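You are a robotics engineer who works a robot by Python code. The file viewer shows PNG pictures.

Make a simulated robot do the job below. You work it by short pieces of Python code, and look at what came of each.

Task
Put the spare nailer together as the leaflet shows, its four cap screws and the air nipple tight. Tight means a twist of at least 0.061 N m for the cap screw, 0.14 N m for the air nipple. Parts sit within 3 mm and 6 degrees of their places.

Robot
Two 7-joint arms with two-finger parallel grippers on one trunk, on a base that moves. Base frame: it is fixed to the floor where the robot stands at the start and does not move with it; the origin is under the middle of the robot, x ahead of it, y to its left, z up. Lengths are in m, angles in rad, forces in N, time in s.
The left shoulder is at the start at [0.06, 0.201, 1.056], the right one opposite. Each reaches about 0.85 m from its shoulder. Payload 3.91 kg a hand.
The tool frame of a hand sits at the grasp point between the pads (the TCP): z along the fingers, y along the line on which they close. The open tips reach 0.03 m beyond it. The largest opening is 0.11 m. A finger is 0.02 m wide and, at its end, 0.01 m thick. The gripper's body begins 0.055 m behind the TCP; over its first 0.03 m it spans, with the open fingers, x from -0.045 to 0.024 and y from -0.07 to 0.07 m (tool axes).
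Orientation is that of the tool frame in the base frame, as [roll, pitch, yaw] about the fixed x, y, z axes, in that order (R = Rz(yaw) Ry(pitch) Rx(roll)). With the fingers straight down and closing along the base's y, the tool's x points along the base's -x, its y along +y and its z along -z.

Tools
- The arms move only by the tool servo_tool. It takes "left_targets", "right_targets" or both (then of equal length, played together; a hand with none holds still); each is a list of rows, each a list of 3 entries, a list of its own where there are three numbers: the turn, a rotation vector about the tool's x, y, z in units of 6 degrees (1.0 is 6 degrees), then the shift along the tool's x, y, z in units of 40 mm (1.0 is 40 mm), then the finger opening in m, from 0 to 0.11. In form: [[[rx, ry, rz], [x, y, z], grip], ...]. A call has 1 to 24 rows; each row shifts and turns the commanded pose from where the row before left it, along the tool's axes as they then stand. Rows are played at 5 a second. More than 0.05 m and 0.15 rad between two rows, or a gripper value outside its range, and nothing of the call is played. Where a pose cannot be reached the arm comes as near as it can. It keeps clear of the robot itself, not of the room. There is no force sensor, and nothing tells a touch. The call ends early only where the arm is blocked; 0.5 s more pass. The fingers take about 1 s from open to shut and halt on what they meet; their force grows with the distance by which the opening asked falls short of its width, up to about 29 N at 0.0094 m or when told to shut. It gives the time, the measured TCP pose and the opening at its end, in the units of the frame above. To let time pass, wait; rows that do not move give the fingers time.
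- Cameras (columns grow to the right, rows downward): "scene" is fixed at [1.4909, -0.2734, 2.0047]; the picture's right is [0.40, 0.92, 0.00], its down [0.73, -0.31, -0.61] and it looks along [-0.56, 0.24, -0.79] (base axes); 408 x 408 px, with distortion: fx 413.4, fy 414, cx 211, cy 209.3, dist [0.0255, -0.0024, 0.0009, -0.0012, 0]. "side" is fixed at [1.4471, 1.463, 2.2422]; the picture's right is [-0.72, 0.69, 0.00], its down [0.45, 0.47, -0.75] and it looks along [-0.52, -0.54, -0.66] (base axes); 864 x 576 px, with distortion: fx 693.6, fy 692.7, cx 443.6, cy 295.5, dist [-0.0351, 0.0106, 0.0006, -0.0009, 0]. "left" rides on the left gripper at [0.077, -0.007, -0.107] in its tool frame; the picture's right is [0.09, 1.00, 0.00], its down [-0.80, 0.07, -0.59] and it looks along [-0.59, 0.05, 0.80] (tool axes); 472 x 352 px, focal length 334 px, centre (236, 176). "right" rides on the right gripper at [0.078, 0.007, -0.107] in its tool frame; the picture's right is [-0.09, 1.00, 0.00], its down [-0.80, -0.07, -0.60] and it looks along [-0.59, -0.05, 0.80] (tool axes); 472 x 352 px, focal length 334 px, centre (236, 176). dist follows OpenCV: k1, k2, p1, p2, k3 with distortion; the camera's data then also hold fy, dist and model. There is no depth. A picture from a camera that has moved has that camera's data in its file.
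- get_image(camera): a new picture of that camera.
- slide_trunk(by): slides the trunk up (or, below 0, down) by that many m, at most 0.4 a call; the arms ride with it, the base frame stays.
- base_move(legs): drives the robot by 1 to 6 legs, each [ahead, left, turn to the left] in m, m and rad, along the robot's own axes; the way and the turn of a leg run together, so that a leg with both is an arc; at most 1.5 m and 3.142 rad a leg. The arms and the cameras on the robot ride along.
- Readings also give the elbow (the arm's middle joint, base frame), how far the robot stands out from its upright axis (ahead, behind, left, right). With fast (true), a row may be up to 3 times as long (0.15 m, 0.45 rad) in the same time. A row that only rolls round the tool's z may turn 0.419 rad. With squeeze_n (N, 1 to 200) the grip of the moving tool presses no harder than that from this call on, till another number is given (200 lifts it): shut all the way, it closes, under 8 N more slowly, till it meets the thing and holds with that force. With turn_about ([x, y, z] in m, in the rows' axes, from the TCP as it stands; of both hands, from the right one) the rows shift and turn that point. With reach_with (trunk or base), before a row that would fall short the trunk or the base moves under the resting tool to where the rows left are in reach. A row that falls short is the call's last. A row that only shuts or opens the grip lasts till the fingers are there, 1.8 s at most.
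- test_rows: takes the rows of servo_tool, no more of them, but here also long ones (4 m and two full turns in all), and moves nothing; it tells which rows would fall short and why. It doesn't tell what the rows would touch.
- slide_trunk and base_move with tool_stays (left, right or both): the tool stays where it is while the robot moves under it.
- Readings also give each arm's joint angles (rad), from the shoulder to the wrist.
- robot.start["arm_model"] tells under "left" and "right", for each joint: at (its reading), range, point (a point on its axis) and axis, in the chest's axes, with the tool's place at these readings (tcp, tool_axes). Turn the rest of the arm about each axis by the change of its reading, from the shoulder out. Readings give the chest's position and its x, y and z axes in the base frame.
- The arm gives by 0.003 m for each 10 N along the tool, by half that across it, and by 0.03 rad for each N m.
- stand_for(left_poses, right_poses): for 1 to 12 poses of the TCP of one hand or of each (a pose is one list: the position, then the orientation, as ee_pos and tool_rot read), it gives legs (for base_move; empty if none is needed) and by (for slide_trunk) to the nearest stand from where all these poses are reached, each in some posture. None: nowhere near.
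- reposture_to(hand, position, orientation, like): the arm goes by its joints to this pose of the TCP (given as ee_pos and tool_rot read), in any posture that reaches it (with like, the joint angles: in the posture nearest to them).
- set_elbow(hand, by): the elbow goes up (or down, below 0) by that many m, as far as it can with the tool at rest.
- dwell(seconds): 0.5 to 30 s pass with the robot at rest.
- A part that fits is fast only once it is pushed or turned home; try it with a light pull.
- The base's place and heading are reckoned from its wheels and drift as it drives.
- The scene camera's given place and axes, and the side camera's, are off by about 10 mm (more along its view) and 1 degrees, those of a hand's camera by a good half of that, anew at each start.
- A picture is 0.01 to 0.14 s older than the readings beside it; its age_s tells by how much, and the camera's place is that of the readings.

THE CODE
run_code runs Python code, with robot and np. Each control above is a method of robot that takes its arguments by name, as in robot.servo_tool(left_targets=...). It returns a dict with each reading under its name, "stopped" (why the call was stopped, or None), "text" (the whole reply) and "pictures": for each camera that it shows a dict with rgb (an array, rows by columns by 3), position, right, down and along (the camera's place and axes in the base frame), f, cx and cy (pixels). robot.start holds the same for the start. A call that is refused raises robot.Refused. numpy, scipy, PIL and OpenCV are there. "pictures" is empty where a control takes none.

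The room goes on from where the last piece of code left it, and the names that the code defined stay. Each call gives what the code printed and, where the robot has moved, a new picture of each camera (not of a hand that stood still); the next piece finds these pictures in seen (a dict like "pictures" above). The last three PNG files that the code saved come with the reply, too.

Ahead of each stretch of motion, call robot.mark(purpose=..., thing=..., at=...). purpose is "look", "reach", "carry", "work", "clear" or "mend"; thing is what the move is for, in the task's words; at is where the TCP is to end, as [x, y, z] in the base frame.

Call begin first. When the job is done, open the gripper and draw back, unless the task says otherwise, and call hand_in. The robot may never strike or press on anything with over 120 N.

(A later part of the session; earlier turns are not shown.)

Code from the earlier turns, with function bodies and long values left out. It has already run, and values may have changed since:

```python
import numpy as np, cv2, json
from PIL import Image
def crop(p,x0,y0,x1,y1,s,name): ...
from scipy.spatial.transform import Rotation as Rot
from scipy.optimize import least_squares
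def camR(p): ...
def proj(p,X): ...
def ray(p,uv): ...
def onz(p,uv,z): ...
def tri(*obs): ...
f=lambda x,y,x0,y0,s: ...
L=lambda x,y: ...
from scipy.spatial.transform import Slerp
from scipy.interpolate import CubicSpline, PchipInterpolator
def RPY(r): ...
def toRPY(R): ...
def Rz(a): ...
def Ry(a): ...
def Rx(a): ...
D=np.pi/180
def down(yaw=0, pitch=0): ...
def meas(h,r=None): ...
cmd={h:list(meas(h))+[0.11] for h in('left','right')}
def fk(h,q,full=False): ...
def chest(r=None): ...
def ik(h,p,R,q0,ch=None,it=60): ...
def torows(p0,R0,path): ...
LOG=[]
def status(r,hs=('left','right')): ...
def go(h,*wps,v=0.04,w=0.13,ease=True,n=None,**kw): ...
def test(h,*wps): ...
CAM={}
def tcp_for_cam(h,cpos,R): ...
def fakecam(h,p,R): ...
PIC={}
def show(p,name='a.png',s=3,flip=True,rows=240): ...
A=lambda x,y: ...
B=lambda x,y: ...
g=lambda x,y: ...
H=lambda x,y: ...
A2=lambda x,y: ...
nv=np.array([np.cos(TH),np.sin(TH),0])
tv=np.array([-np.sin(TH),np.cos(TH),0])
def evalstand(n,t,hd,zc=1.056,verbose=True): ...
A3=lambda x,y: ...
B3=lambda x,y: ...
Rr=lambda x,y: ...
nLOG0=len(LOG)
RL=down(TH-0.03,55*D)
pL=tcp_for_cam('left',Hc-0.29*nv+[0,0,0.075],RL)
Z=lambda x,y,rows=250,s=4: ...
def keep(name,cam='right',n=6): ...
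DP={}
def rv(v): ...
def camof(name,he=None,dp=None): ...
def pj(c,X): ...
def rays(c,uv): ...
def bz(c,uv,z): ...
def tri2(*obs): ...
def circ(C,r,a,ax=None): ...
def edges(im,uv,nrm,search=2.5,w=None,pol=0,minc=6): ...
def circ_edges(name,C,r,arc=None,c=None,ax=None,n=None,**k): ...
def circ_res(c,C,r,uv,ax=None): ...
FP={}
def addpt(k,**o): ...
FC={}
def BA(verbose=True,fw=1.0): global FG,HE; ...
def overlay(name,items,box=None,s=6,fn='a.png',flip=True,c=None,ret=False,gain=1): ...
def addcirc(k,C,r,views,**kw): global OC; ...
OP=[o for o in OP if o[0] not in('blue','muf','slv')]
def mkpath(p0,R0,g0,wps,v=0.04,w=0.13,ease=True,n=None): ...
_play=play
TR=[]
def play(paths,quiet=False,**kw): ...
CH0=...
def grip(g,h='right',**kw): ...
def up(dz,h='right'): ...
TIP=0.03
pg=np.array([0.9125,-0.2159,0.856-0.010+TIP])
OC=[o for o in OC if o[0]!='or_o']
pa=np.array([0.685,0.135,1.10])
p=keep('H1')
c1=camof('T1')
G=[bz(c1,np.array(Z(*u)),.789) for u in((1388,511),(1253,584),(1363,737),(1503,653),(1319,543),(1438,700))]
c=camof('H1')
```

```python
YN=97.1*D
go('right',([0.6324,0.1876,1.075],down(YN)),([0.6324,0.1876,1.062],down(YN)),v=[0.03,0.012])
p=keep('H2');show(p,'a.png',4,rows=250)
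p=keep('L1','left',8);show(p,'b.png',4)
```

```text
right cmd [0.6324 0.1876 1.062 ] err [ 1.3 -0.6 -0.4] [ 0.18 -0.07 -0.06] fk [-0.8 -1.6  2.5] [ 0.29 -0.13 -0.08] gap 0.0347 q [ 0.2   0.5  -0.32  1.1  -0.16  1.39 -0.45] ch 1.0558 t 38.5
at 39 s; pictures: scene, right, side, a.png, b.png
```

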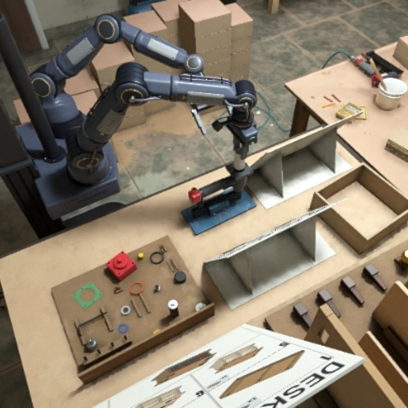

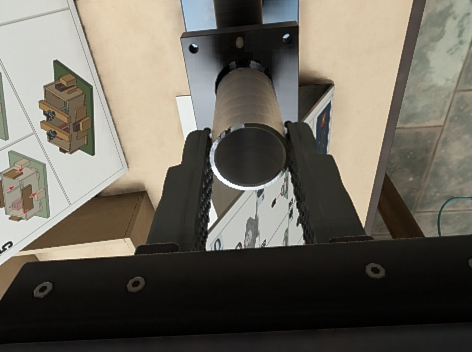

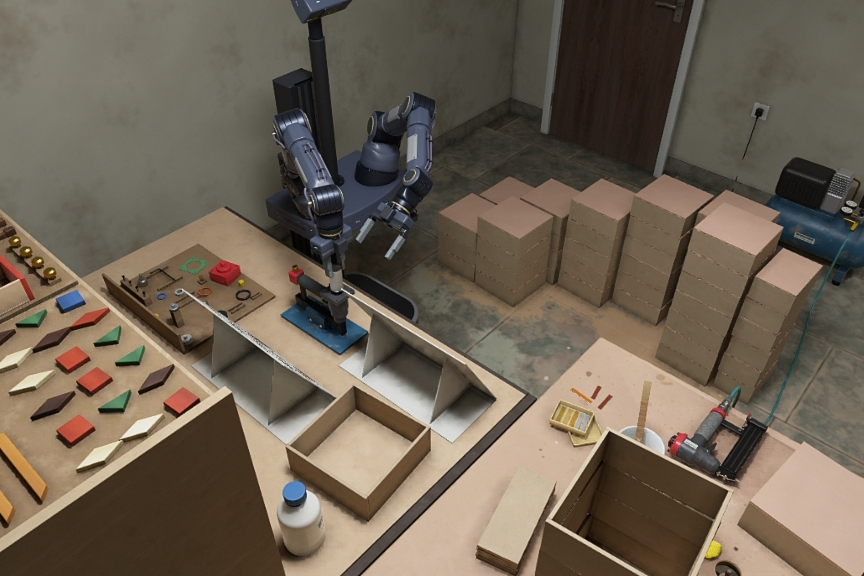

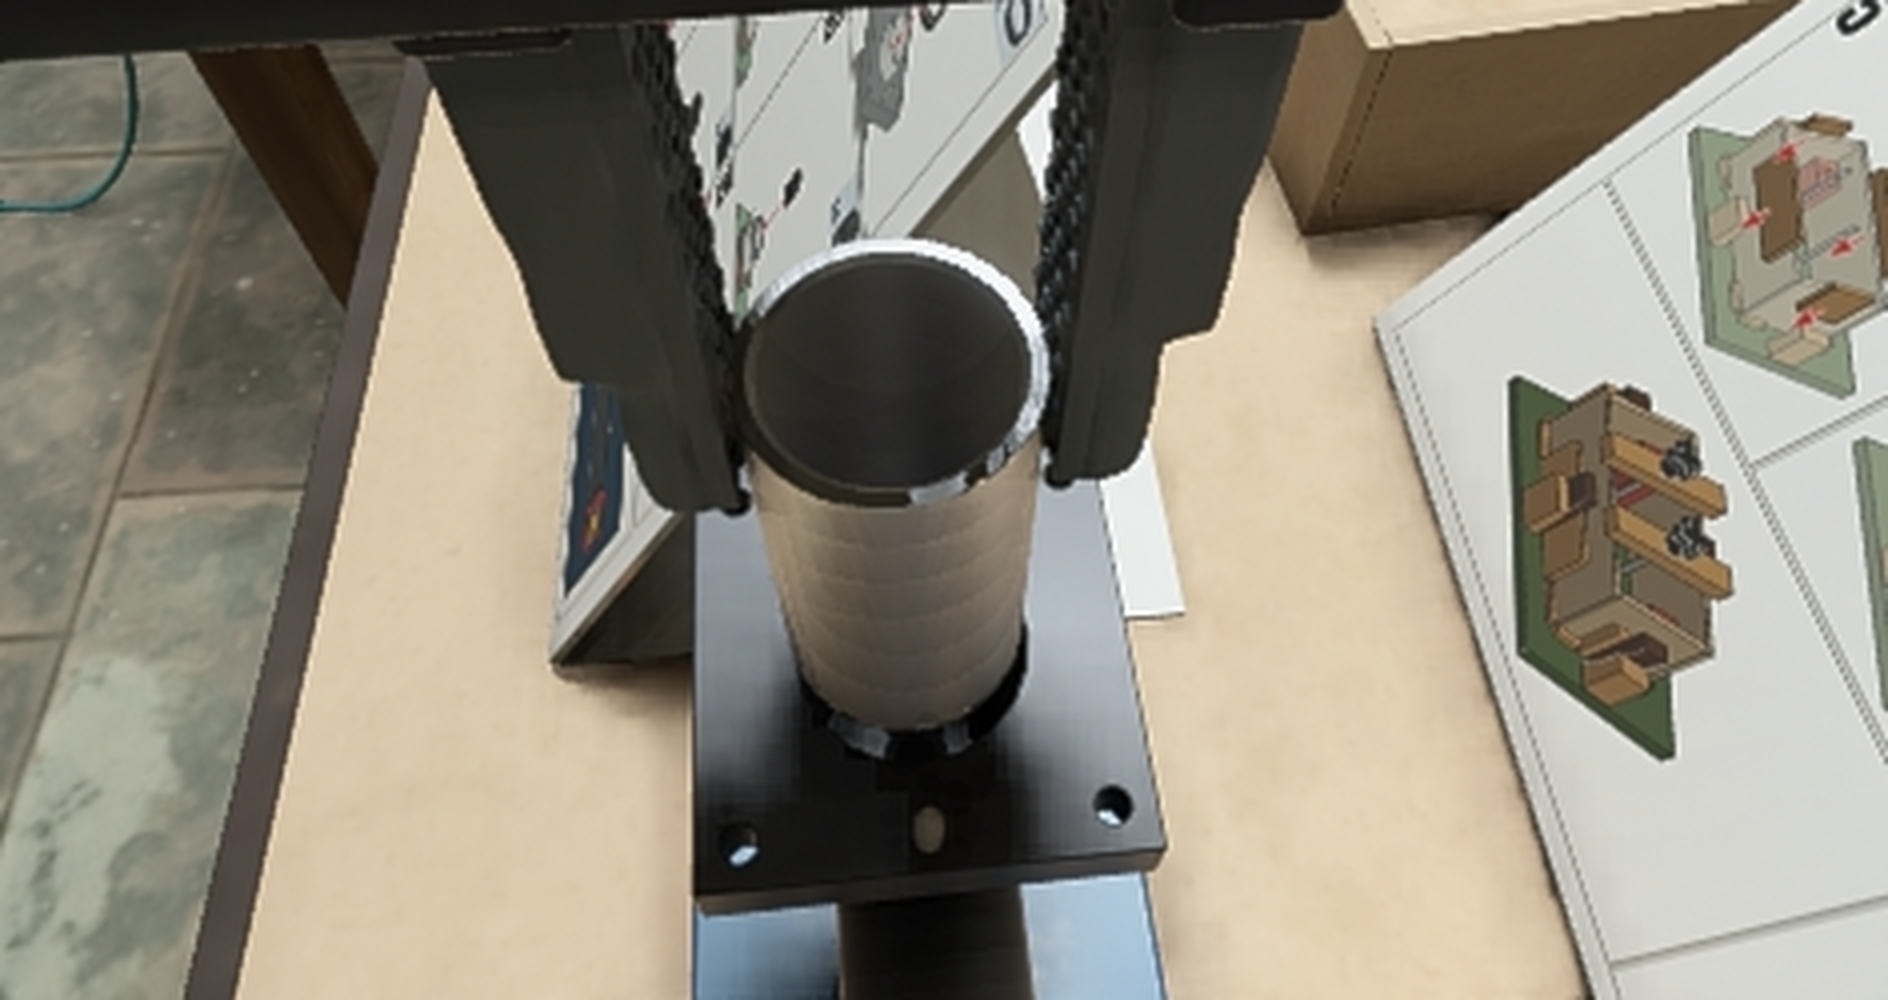

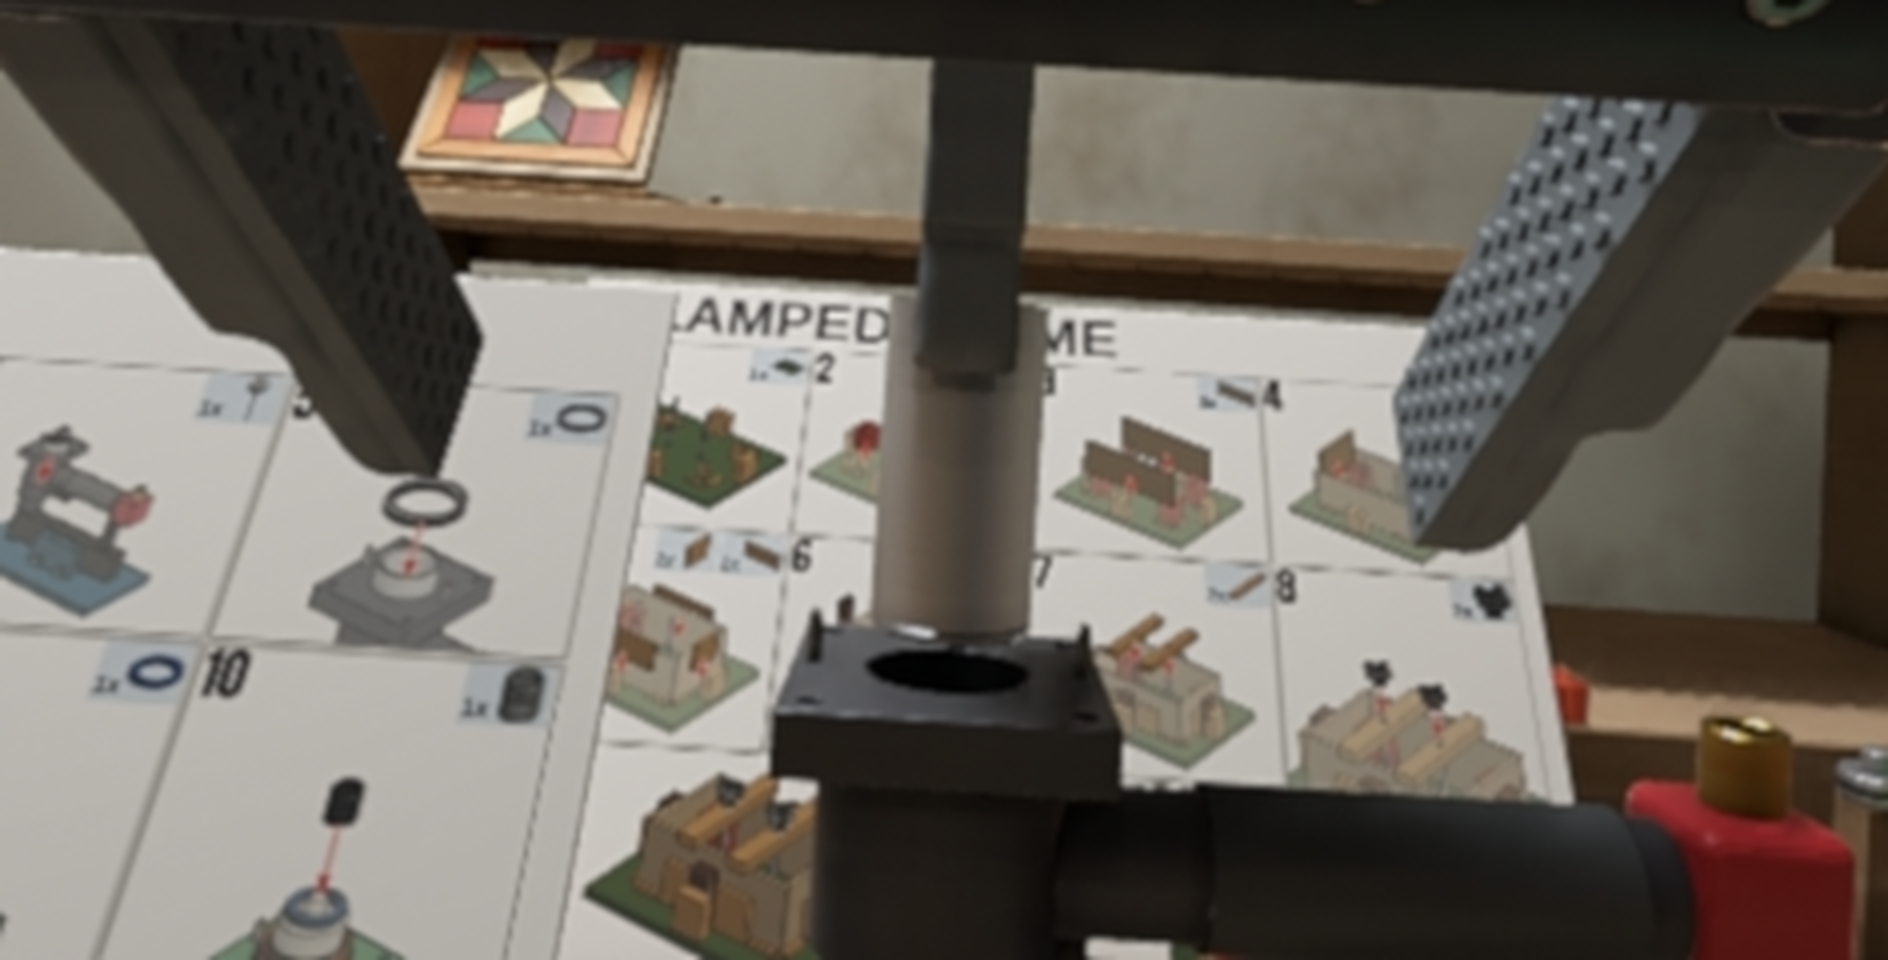

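```python
ZF=.9595
c=camof('H1')
addcirc('bore',bz(c,np.array(Z(571,570)),ZF),.0188,['H1'],search=2,w=(.3,.3,.3),pol=1)
for k,u1,u2 in(('hA',(472,760),(739,845)),('hB',(757,624),(1112,805))):
    C=bz(c,np.array(Z(*u1)),ZF);FC[k]=np.r_[C,.003]
    OC.append((k,'H1',circ_edges('H1',C,.003,search=1.5,w=(.3,.3,.3),pol=1,n=14)))
    C2=bz(camof('H2'),np.array(Z(*u2)),ZF);print(k,C,C2)
    FP[k+'p']=C.copy();OP+= [(k+'p','H1',np.array(Z(*u1))),(k+'p','H2',np.array(Z(*u2)))]
    OC=[o for o in OC if o[0]!=k];FC.pop(k)
addpt('fA',H1=(450,810),H2=(694,894))
OC=[o for o in OC if o[0]!='bore'];FC.pop('bore')
BA();print({k:FP[k] for k in('hAp','hBp','fA')},np.linalg.norm(FP['hAp']-FP['hBp']))
def fitcirc(obs,C,r,fixz=None,fixr=None):
    def res(x):
        C_=[x[0],x[1],x[2] if fixz is None else fixz];r_=x[3] if fixr is None else fixr
        return np.concatenate([circ_res(c,C_,r_,u) for c,u in obs]+[1e-3*(x-np.r_[C[:3],r])])
    s=least_squares(res,np.r_[C[:3],r],loss='soft_l1',f_scale=.3,x_scale=1e-3);x=s.x
    if fixz is not None:x[2]=fixz
    if fixr is not None:x[3]=fixr
    return x,np.median(np.abs(s.fun))
ZF=(FP['hAp'][2]+FP['hBp'][2])/2
c=camof('H1');C=bz(c,np.array(Z(571,570)),ZF)
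u=circ_edges('H1',C,.0188,search=2,w=(.3,.3,.3),pol=1);print('bore',fitcirc([(c,u)],C,.0188,fixz=ZF))
for uu in((394,512),(472,760),(757,624)):
    C=bz(c,np.array(Z(*uu)),ZF);u=circ_edges('H1',C,.003,search=1.5,w=(.3,.3,.3),pol=1,n=16);print('hole',fitcirc([(c,u)],C,.003,fixz=ZF))
# sleeve in hand, seen in H1 (clean background), expressed at the H2 pose
c=camof('H2');pt=cmd['right'][0]+DP['H2'][:3]
ut=circ_edges('H1',pt+[0,0,-.02],.018,c=c,search=1.5,arc=(-50,50),w=(-1,0,1),pol=-1,minc=3)
ut2=circ_edges('T5',pt+[0,0,-.02],.018,c=c,search=1.5,arc=(120,240),w=(-1,0,1),pol=-1,minc=3)
top,e=fitcirc([(c,np.r_[ut,ut2])],pt+[0,0,-.02],.018,fixr=.018);print('top',top,e,top[:3]-pt)
ub=circ_edges('H1',pt+[0,0,-.089],.018,c=c,search=2,arc=(110,250))
print('bot',fitcirc([(c,ub)],pt+[0,0,-.089],.018,fixr=.018,fixz=top[2]-.0685))
overlay('H1',[('c',top,.018),('c',top[:3]-[0,0,.0685],.018),('u',np.r_[ut,ut2,ub],(255,0,0))],c=c,box=(190,50,320,200),s=7)
```

```text
hA [0.6079 0.1559 0.9595] [0.6091 0.1558 0.9595]
hB [0.664  0.1629 0.9595] [0.6654 0.1633 0.9595]
HE t [ 0.0809  0.003  -0.1087] +- [0.0007 0.0005 0.0011] rot deg [-0.8011  0.6612 -0.1065] +- [0.1545 0.1498 0.0888] FG [0.0094 0.0009 0.03  ]
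rms pt 0.1660693712345307 finger [ 0.6  0.4 -0.2  0.2 -0.1 -0.3 -0.1  0.  -0.2  0.1 -0.3 -1.6 -0.2 -0.   0.7  0.3]
H1 [0.26 0.28 0.2 ] [ 0.04 -0.02 -0.01]
H2 [-0.26 -0.28 -0.2 ] [-0.02  0.02 -0.01]
T1 [-0.14  0.39 -0.06] [0.05 0.1  0.18]
T2 [ 0.12 -0.1   0.08] [-0.08 -0.17  0.1 ]
T3 [ 0.   -0.1  -0.03] [-0.19  0.01 -0.09]
T4 [ 0.02 -0.17  0.01] [ 0.15  0.06 -0.11]
{'hAp': array([0.6096, 0.1543, 0.9651]), 'hBp': array([0.6644, 0.1619, 0.9635]), 'fA': array([0.6034, 0.1483, 0.9611])} 0.05541632671557413
bore (array([0.6335, 0.1856, 0.9643, 0.0184]), np.float64(0.07529029941615427))
hole (array([0.6025, 0.2097, 0.9643, 0.0025]), np.float64(0.028787013650047075))
hole (array([0.6093, 0.1547, 0.9643, 0.0027]), np.float64(0.026831352967574544))
hole (array([0.6645, 0.1615, 0.9643, 0.0026]), np.float64(0.033954266432557625))
top [0.6204 0.2289 0.9657 0.018 ] 0.005425223798448497 [-0.0117  0.0416 -0.0961]
bot (array([0.6324, 0.1845, 0.8972, 0.018 ]), np.float64(7.82401496607323))
at 39 s; pictures: a.png
```

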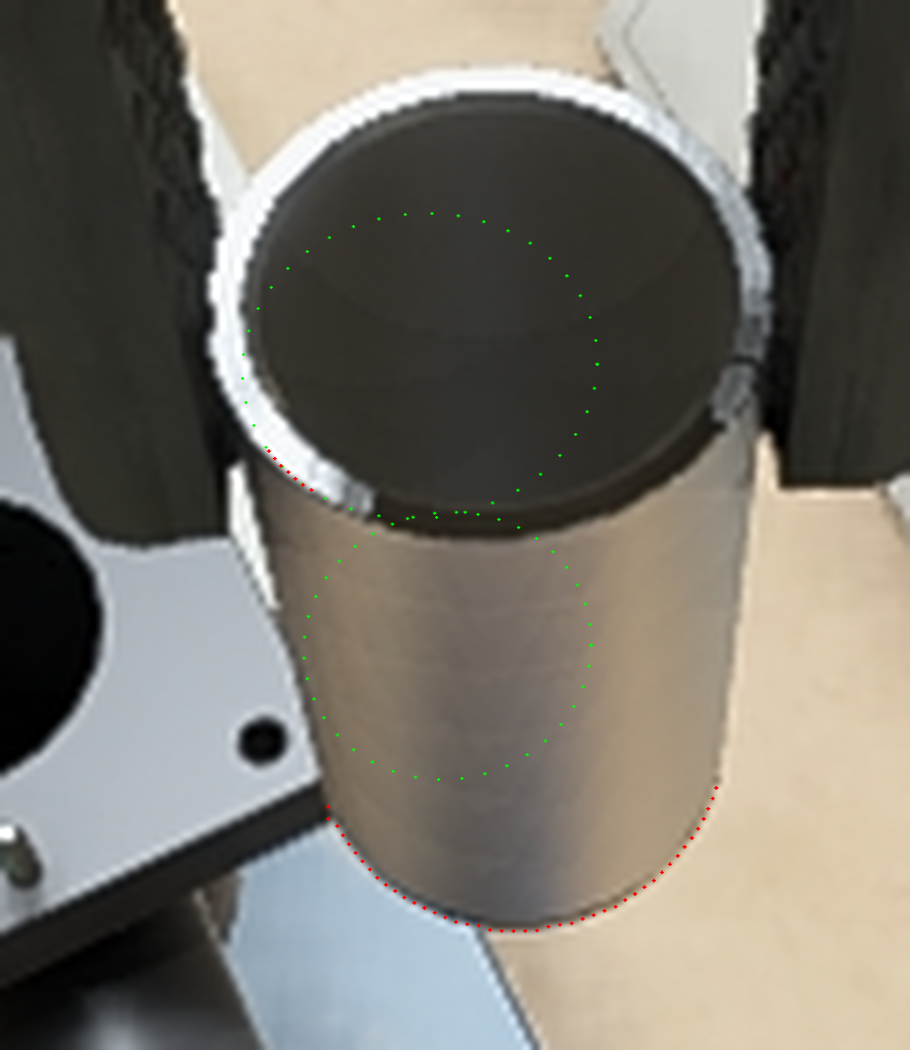

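```python
ZL=lambda x,y:Z(x,y,240)
c=camof('H1');K=[bz(c,np.array(Z(*u)),.9595) for u in((355,497),(450,810),(612,394))]
print(np.linalg.norm(K[0]-K[1]),np.linalg.norm(K[0]-K[2]),(K[1]+K[2])/2)
LC=(pL+RL@np.array([.077,-.007,-.107]),CAM['left'][1]@RL.T,334.2);LC0=LC
def regL(name,ref='L0'):
    a=cv2.cvtColor(PIC[ref]['rgb'],cv2.COLOR_RGB2GRAY).astype(np.float32);b=cv2.cvtColor(PIC[name]['rgb'],cv2.COLOR_RGB2GRAY).astype(np.float32)
    m=np.zeros(a.shape,np.uint8);m[5:95,335:465]=1;m[5:50,70:160]=1
    W=np.eye(2,3,dtype=np.float32)
    cc,W=cv2.findTransformECC(a,b,W,cv2.MOTION_TRANSLATION,(3,100,1e-6),m,3)
    return W[:,2].astype(float),cc
print(regL('L1'))
def gam(p,box,s,fn=None,g=1.6):
    x0,y0,x1,y1=box;sub=(255*(p['rgb'][y0:y1,x0:x1]/255.)**(1/g)).astype(np.uint8)
    big=np.ascontiguousarray(cv2.resize(sub,None,fx=s,fy=s,interpolation=cv2.INTER_LANCZOS4)[::-1,::-1])
    if fn: Image.fromarray(big).save(fn)
    return big
gam(PIC['L0'],(180,35,290,100),14,'a.png');gam(PIC['L1'],(180,35,290,175),9,'b.png')
```

```text
0.07039134013935072 0.05533652747193508 [0.6262 0.1869 0.9595]
(array([-0.3686,  0.3601]), 0.9648349029928406)
at 39 s; pictures: a.png, b.png
```

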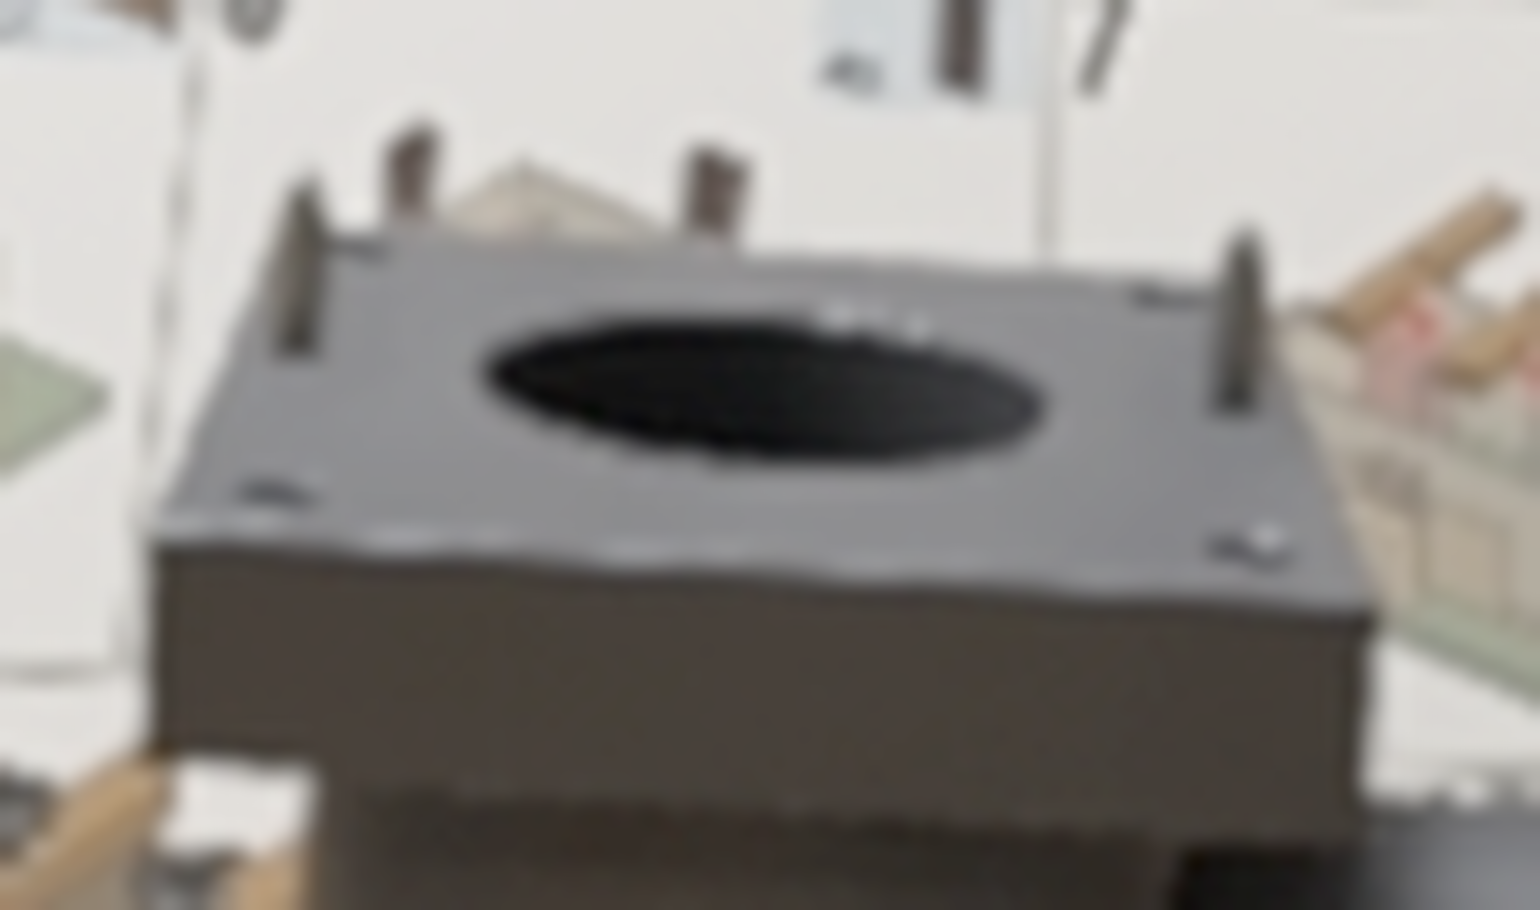

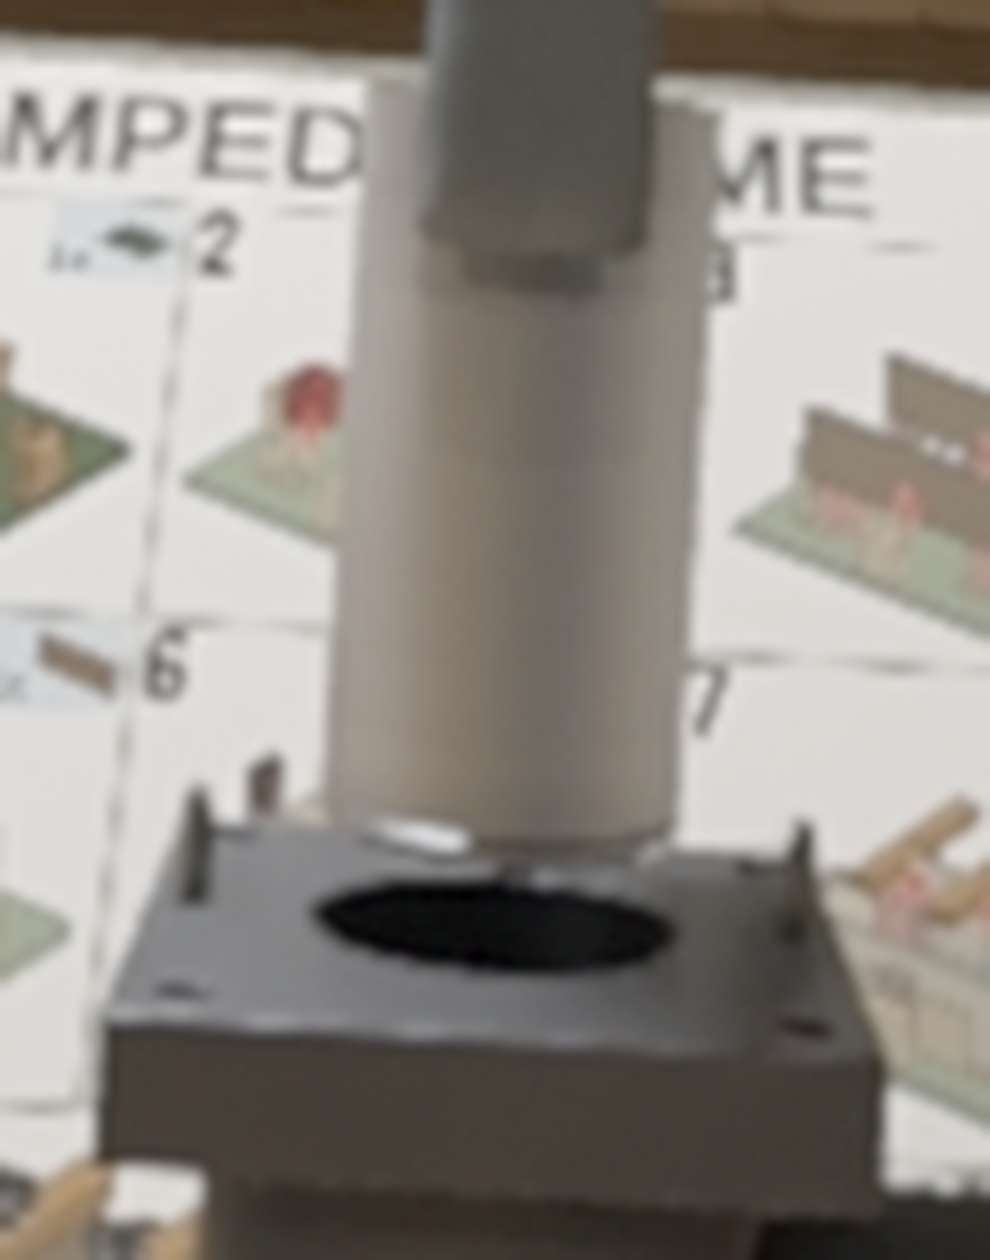

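```python
def GZ(box,s): return lambda x,y:np.array([box[2]-1-((x+.5)/s-.5),box[3]-1-((y+.5)/s-.5)])
def shiftc(c,d):  # camera turned so that the picture shifts by d px
    return (c[0],rv([-d[1]/c[2]*.93,d[0]/c[2],0])@c[1],c[2])
def sil_edges(name,c,A_,B_,r,n=12,**k):
    A_=np.array(A_);B_=np.array(B_);a=(B_-A_)/np.linalg.norm(B_-A_);out=[]
    for sgn in k.pop('sides',(1,-1)):
        Q=A_+np.linspace(0,1,n)[:,None]*(B_-A_);w=Q-c[0];w-=np.outer(w@a,a);d=np.linalg.norm(w,axis=1)[:,None];w/=d
        sdv=np.cross(a,w)*sgn;X=Q+r*(sdv*np.sqrt(1-(r/d)**2)-w*r/d)
        uv=pj(c,X);t=uv[-1]-uv[0];t/=np.linalg.norm(t);nr=np.tile([t[1],-t[0]],(n,1));nr*=np.sign(((uv-pj(c,Q))*nr).sum(1))[:,None]
        out.append(edges(PIC[name]['rgb'],uv,nr,**k)[0])
    return np.concatenate(out)
def sil_res(c,A_,a,r,uv):
    v=rays(c,uv);m=np.cross(v,a);m/=np.linalg.norm(m,axis=1)[:,None]
    w=np.array(A_)-c[0];w=w-(w@a)*a
    return (np.abs(m@w)-r)/np.linalg.norm(w)*c[2]
z0=GZ((180,35,290,100),14);z1=GZ((180,35,290,175),9);hs=.0282
def FL(fl,X): return np.atleast_2d(X)@Rz(fl[3]-np.pi/2).T+fl[:3]   # X=(n,t,z)
LP=[((-.035,.035,0),z0(150,540)),((-.035,-.035,0),z0(1378,610)),((0,.03,0),z0(296,352)),((0,-.03,0),z0(1235,409)),((-hs,hs,0),z0(278,494)),((-hs,-hs,0),z0(1248,552)),((hs,hs,0),z0(352,248)),((hs,-hs,0),z0(1163,298))]
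c=camof('H1');RP=[]
for X,uu in(((-hs,hs,0),(394,512)),((-hs,-hs,0),(472,760)),((hs,-hs,0),(757,624))):
    C=bz(c,np.array(Z(*uu)),.96);x,_=fitcirc([(c,circ_edges('H1',C,.0027,search=1.5,w=(.3,.3,.3),pol=1,n=16))],C,.0027,fixz=.96);RP.append(('H1',X,pj(c,x[:3])[0]))
RP+=[('H2',(-hs,-hs,0),np.array(Z(739,845))),('H2',(hs,-hs,0),np.array(Z(1112,805))),('H2',(-.035,-.035,0),np.array(Z(694,894))),('H2',(.035,-.035,0),np.array(Z(1167,848)))]
ubore=circ_edges('H1',bz(c,np.array(Z(571,570)),.96),.0188,search=2,w=(.3,.3,.3),pol=1)
DP['H1']=np.zeros(6);DP['H2']=np.zeros(6);cH2=camof('H2');pt=cmd['right'][0]
ut=np.r_[circ_edges('T5',pt+[0,0,-.02],.018,c=cH2,search=1.5,arc=(-40,40),minc=3),circ_edges('H1',pt+[0,0,-.02],.018,c=cH2,search=1.5,arc=(160,240),minc=3),circ_edges('H1',pt+[0,0,-.02],.0182,c=cH2,search=1.2,arc=(50,110),w=(.3,.3,.3),pol=-1),circ_edges('H1',pt+[0,0,-.02],.0182,c=cH2,search=1.2,arc=(-80,-50),w=(.3,.3,.3),pol=-1)]
ub=circ_edges('H1',pt+[0,0,-.089],.018,c=cH2,search=2,arc=(110,250))
dL,_=regL('L1')
SL=[z1(364,85),z1(352,330),z1(340,570),z1(329,800),z1(719,115),z1(709,330),z1(696,570),z1(681,810)]
usl=edges(PIC['L1']['rgb'],np.array([SL[0]+(SL[3]-SL[0])*t for t in np.linspace(.05,.95,15)]+[SL[4]+(SL[7]-SL[4])*t for t in np.linspace(.05,.95,15)]),np.array([[1.,0]]*15+[[-1.,0]]*15),search=1.5,w=(.3,.3,.3),pol=1)[0]
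def mk(x): return x[:4],(LC0[0]+x[4:7],LC0[1]@rv(x[7:10]),334.2),pt+x[10:13],np.r_[x[13:15],1]
def res(x,sep=False):
    fl,lc,top,a=mk(x);lc1=shiftc(lc,dL);a=a/np.linalg.norm(a)
    cs={'H1':camof('H1',dp=x[17:23]),'H2':cH2}
    r=[np.concatenate([pj(lc,FL(fl,X))[0]-u for X,u in LP])/.3,np.concatenate([pj(cs[n],FL(fl,X))[0]-u for n,X,u in RP])/.2,circ_res(cs['H1'],fl,x[15],ubore)/.4,
       circ_res(cH2,top,.018,ut,a[:2])/.5,circ_res(cH2,top-a*x[16],.018,ub,a[:2])/.5,sil_res(lc1,top,a,.018,usl)/.5,
       np.array([pj(lc1,top+.018*tv)[0,1]-z1(364,80)[1],pj(lc1,top-.018*tv)[0,1]-z1(719,108)[1]])/.5,
       x[4:7]/.008,x[7:10]/.012,x[17:23]/([5e-4]*3+[.002]*3),[(x[16]-.0685)/.001,(x[12]+.02)/.001],x[13:15]/.02]
    return r if sep else np.concatenate(r)
x0=np.r_[.6324,.1876,.96,YN,np.zeros(6),0,0,-.02,0,0,.0188,.0685,np.zeros(6)]
s=least_squares(res,x0,loss='soft_l1',f_scale=2,x_scale='jac');x=s.x
sg=np.sqrt(np.diag(np.linalg.inv(s.jac.T@s.jac)))
fl,LC,top,a=mk(x);print('flange',fl,fl[3]/D,sg[:4],'bore r',x[15]);print('LC',x[4:10],'top',top-pt,'tilt deg',a[:2]/D,sg[13:15]/D,'len',x[16],'dpH1',x[17:23])
print('foot-bore mm',(top-a*x[16]-fl[:3])*1e3);print([np.round(np.sqrt(np.mean(np.square(q))),2) for q in res(x,True)])
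print('pin h',[ (bzz:=tri2(('L0',z0(308,178)),('H1',Z(512,417)))), tri2(('L0',z0(1246,230)),('H1',Z(611,674)))])
```

```text
flange [0.6338 0.1875 0.9602 1.6966] 97.20967366693614 [0.0001 0.0001 0.0003 0.0021] bore r 0.01866208447099298
LC [-0.0053 -0.0001  0.0007 -0.0061 -0.0052  0.0125] top [-0.0002  0.0002 -0.0198] tilt deg [-0.5241  0.5341] [0.0856 0.1541] len 0.06834593521425236 dpH1 [ 0.0009  0.0001  0.0001  0.0014 -0.0016  0.0004]
foot-bore mm [-0.9488 -0.4209 13.6264]
[np.float64(1.31), np.float64(1.37), np.float64(0.31), np.float64(1.28), np.float64(0.29), np.float64(1.15), np.float64(1.23), np.float64(0.39), np.float64(0.72), np.float64(0.85), np.float64(0.18), np.float64(0.46)]
pin h [array([0.6293, 0.2172, 0.972 ]), array([0.6366, 0.1574, 0.9724])]
at 39 s; pictures: none, as the robot has not moved
```

```python
FLG=fl.copy();ZF=FLG[2];YN=FLG[3]
for k in('hAp','hBp','fA'): FP.pop(k)
OP=[o for o in OP if o[0] in FP]
xy=cmd['right'][0][:2]+[0.0011,0.0002]
robot.mark(purpose='carry',thing='cylinder sleeve',at=[*xy,0.992])
go('right',([*xy,1.054],None),([*xy,1.040],None),([*xy,1.005],None),([*xy,0.992],None),v=[0.006,0.006,0.012,0.006])
def both(name,boxL=(170,30,300,170),boxR=(150,0,350,200),fn='a.png'):
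    a=keep(name);b=keep('L'+name,'left',8);d,cc=regL('L'+name);b['lc']=shiftc(LC,d)
    A_=gam(a,boxR,5,g=1.3);B_=gam(b,boxL,7,g=1.4)
    h=max(len(A_),len(B_));pad=lambda m:np.pad(m,((0,h-len(m)),(0,0),(0,0)))
    Image.fromarray(np.hstack([pad(A_),pad(B_)])).save(fn);print('left shift',d)
both('H3')
```

```text
right cmd [0.6335 0.1878 0.992 ] err [ 0.9 -0.7  2.5] [ 0.17 -0.01 -0.06] fk [ 0.2 -2.3  4.7] [ 0.35 -0.01 -0.13] gap 0.0347 q [ 0.23  0.56 -0.35  1.23 -0.13  1.21 -0.48] ch 1.0563 t 40.7 
left shift [-0.4322  0.4281]
at 41 s; pictures: scene, right, side, a.png
```

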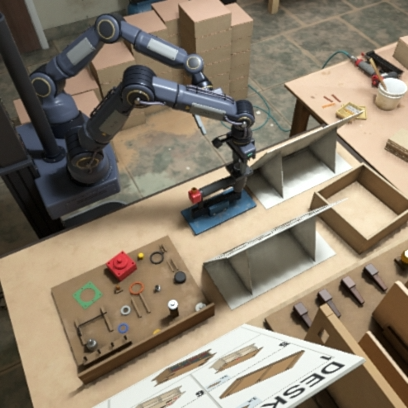

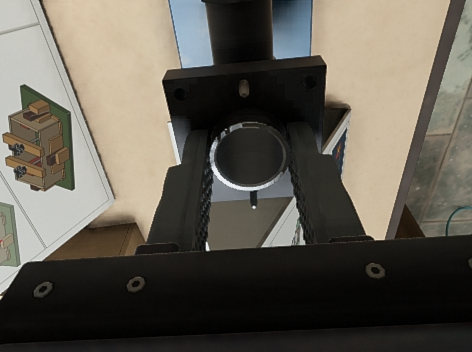

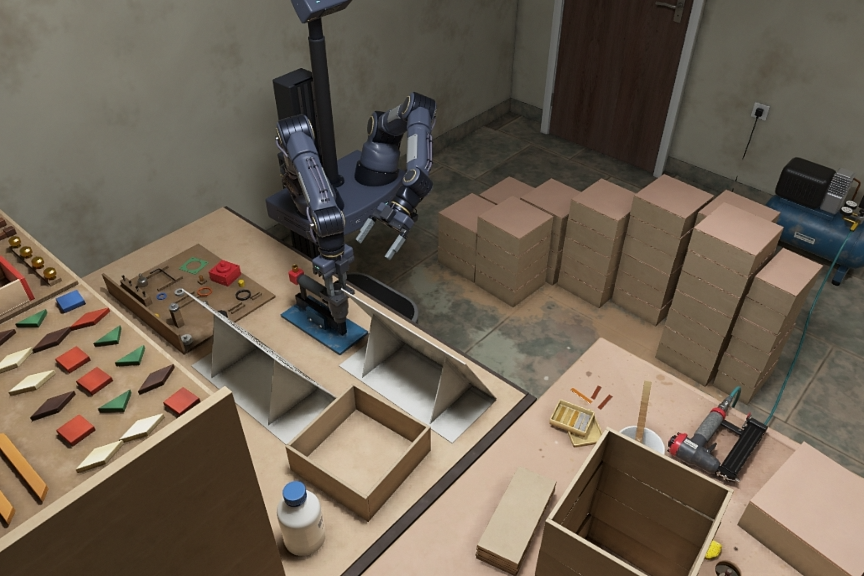

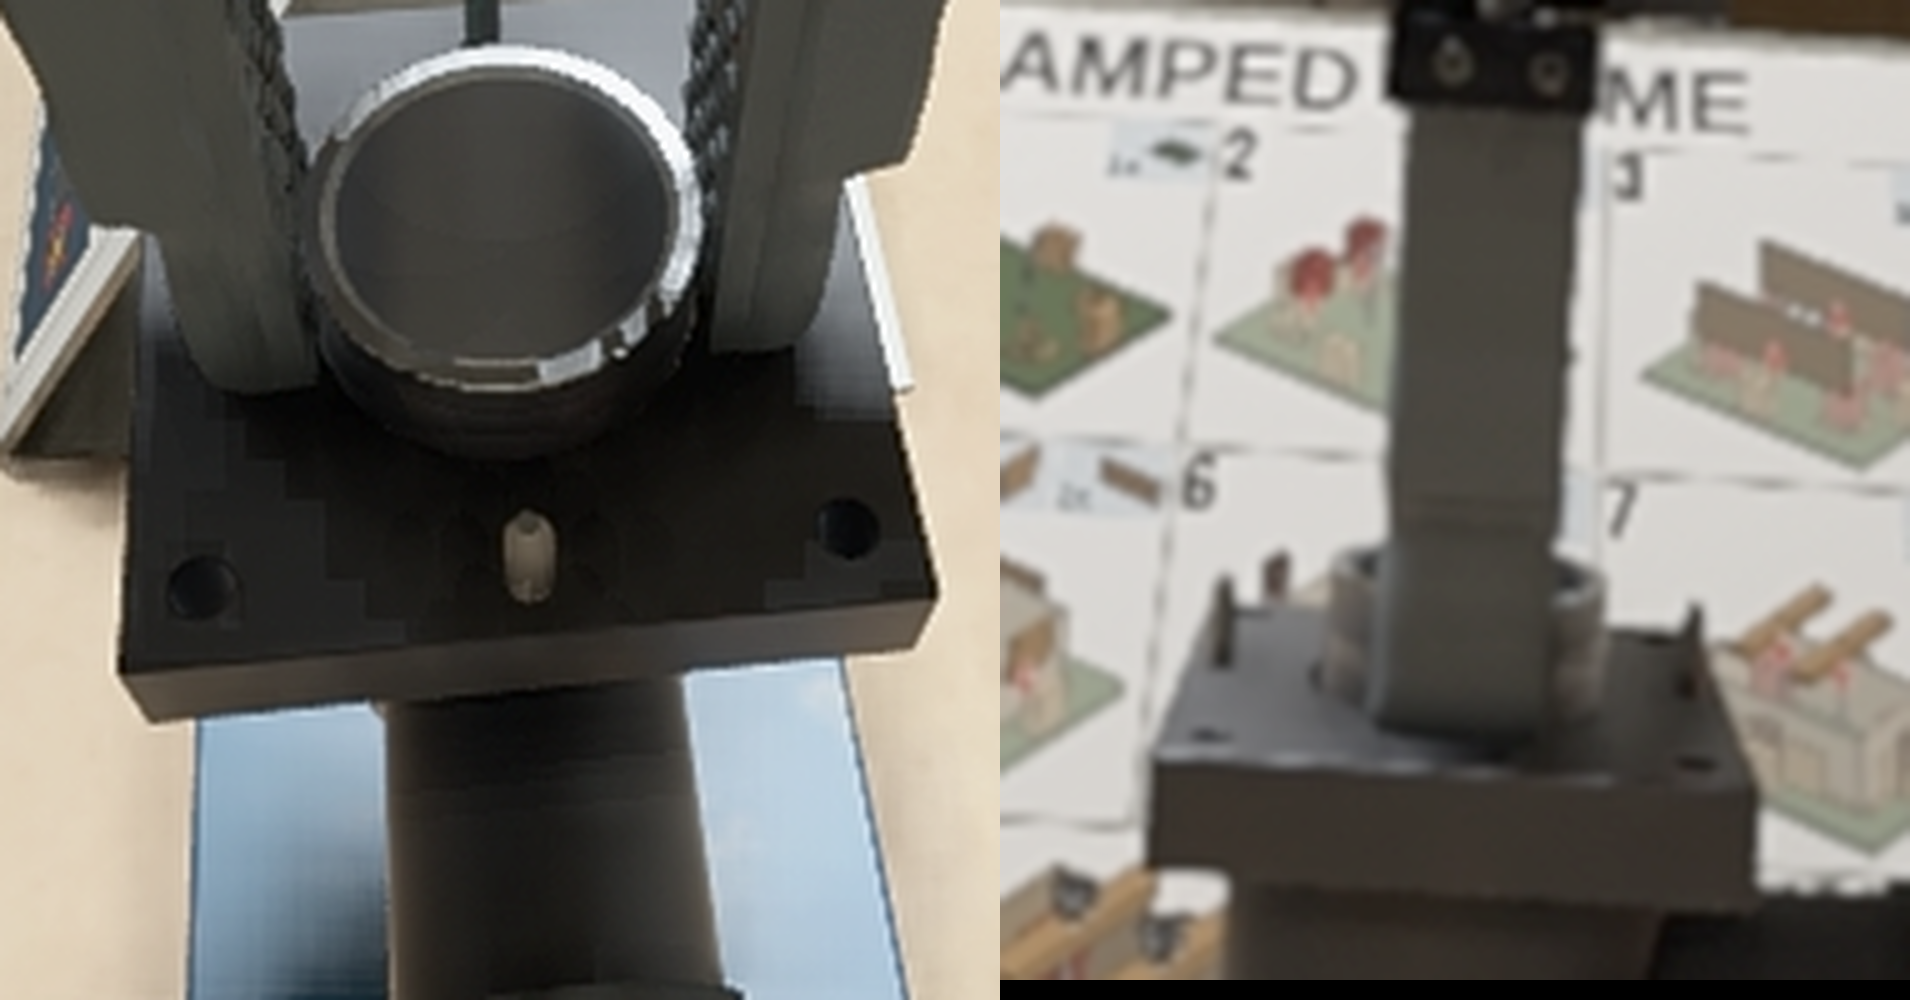

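```python
robot.mark(purpose='clear',thing='cylinder sleeve',at=[*xy,1.04])
grip(0.05,quiet=True)
go('right',([*xy,1.04],None),v=0.025)
both('H4')
print('bumper',bz(camof('T1'),np.array(Z(825,120)),.806),bz(camof('T2'),np.array(Z(880,102)),.806),bz(camof('T3'),np.array(Z(1153,255)),.806))
c=camof('T3');print('wall foot',bz(c,np.array([Z(600,232),Z(1500,272)]),.7885));c=camof('T4');print('wall foot',bz(c,np.array([Z(850,92),Z(1600,124)]),.7885))
```

```text
right cmd [0.6335 0.1878 1.04  ] err [ 0.5 -0.6  2.1] [ 0.03  0.21 -0.12] fk [ 1.1 -2.6  3.8] [ 0.37 -0.02 -0.23] gap 0.0493 q [ 0.2   0.52 -0.35  1.14 -0.14  1.33 -0.47] ch 1.0563 t 42.7 
left shift [-0.3335  0.2496]
bumper [ 1.0127 -0.2521  0.806 ] [ 1.0118 -0.2519  0.806 ] [ 1.0134 -0.25    0.806 ]
wall foot [[ 1.0112 -0.1187  0.7885]
 [ 1.0364 -0.3338  0.7885]]
wall foot [[ 1.0193 -0.1855  0.7885]
 [ 1.0358 -0.3348  0.7885]]
at 43 s; pictures: scene, right, side, a.png
```

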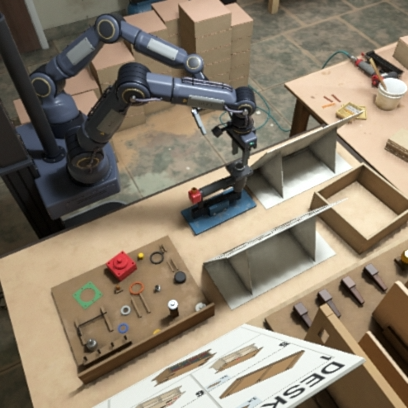

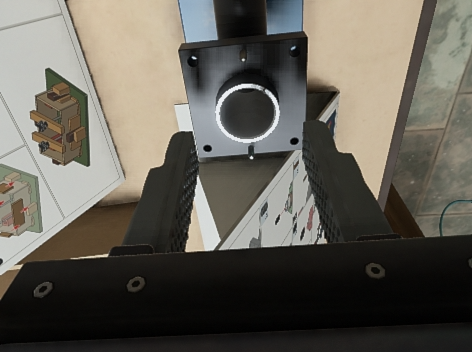

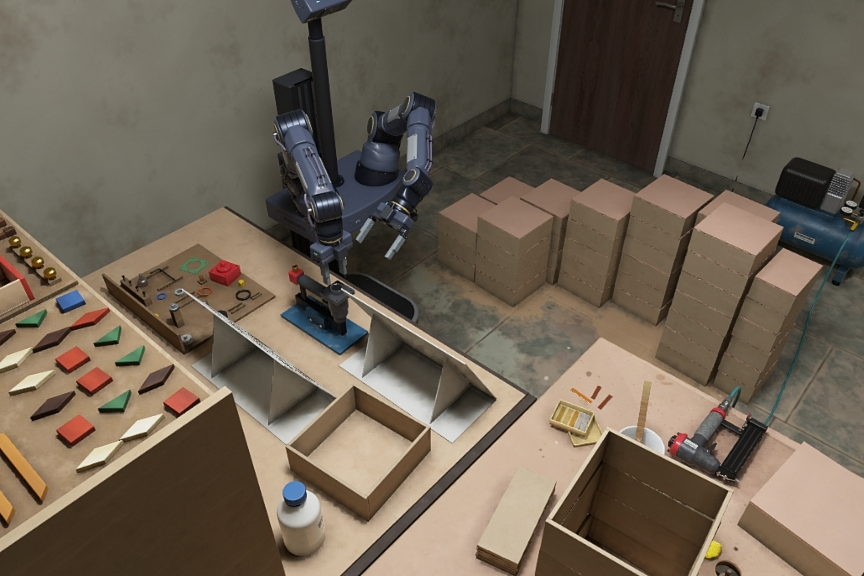

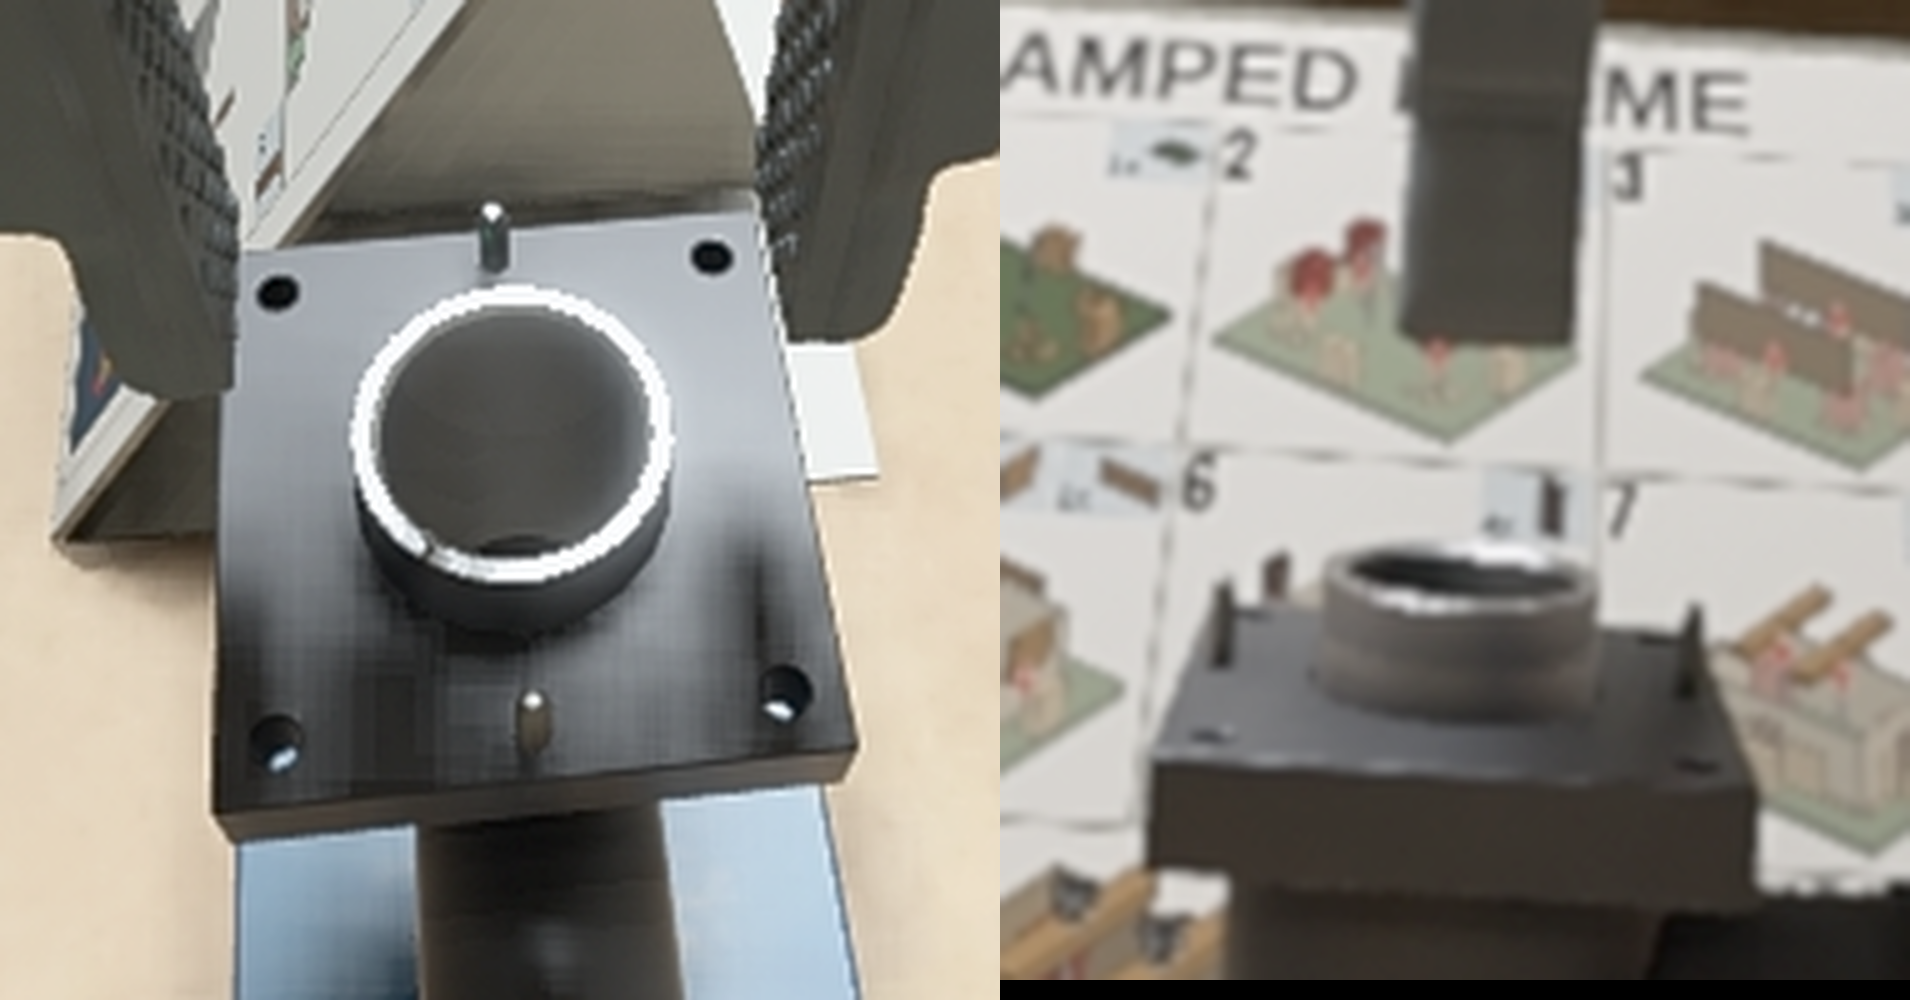

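```python
zR=GZ((150,0,350,200),5);_zL=GZ((170,30,300,170),7);zL=lambda x,y:_zL(x-1000,y)
def pnp(name,obs,set_=True):
    def res(d):
        c=camof(name,dp=d);return np.concatenate([(pj(c,X)[0]-u)/.25 for X,u in obs]+[d/([2e-3]*3+[.002]*3)])
    s=least_squares(res,np.zeros(6),x_scale=1e-3);print(name,'hand offset mm',np.round(s.x[:3]*1e3,2),'deg',np.round(s.x[3:]/D,2),'res',np.round(s.fun[:-6]*.25,1))
    if set_: DP[name]=s.x
    return s.x
HOL=[(-hs,hs,0),(hs,hs,0),(-hs,-hs,0),(hs,-hs,0)]
pnp('H4',[(FL(FLG,X),zR(*u)) for X,u in zip(HOL,((278,292),(711,257),(277,742),(786,692)))])
pnp('H3',[(FL(FLG,X),zR(*u)) for X,u in zip([HOL[2],HOL[3],(-.035,-.035,0),(.035,-.035,0)],((203,588),(848,528),(120,674),(935,596)))])
c=camof('H4');C=FLG[:3]+[0,0,.015]
u=circ_edges('H4',C,.018,search=2.5,w=(.3,.3,.3),pol=-1)
uL=circ_edges('LH4',C,.018,search=2,arc=(140,220),w=(.3,.3,.3),pol=-1)
x,e=fitcirc([(c,u),(camof('LH4'),uL)],C,.018);print(x,x[:3]-FLG[:3],e);SLV=x
A_=overlay('LH4',[('c',x,x[3]),('c',FLG,.0187)],box=(190,45,280,105),s=10,ret=True,gain=1.4)
B_=gam(PIC['near3'],(215,0,305,60),10,g=1)
Image.fromarray(np.hstack([A_,B_])).save('a.png')
# bumper size: its foot is on the tray
ims=[]
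for n in('T2','T3'):
    C=np.array([1.0130,-0.2515,.8045]);u=pj(camof(n),C)[0]
    ims.append(overlay(n,[('c',C,.014),('c',[*C[:2],.7885],.014)],box=(u[0]-25,u[1]-30,u[0]+25,u[1]+20),s=14,ret=True))
Image.fromarray(np.hstack(ims)).save('b.png')
c=camof('T3');n0=np.array([1.036,-.334,0])@nv
for uu in(Z(1700,68),Z(1700,40),Z(1000,36)):
    v=rays(c,np.array(uu))[0];print('wall top',c[0]+v*(n0-c[0]@nv)/(v@nv))
```

```text
H4 hand offset mm [ 0.66 -1.3  -0.35] deg [-0.03 -0.01 -0.  ] res [ 0.  -0.1 -0.1 -0.1  0.1  0.1 -0.1  0.1]
H3 hand offset mm [ 0.76 -1.59  1.  ] deg [-0.01 -0.   -0.01] res [-0.1  0.1  0.6 -0.1  0.1  0.  -0.5  0. ]
[0.6338 0.1881 0.9736 0.0182] [0.     0.0005 0.0134] 0.1269430613163622
wall top [ 1.0376 -0.3488  0.8576]
wall top [ 1.0373 -0.3454  0.8649]
wall top [ 1.0224 -0.2118  0.8577]
at 43 s; pictures: a.png, b.png
```

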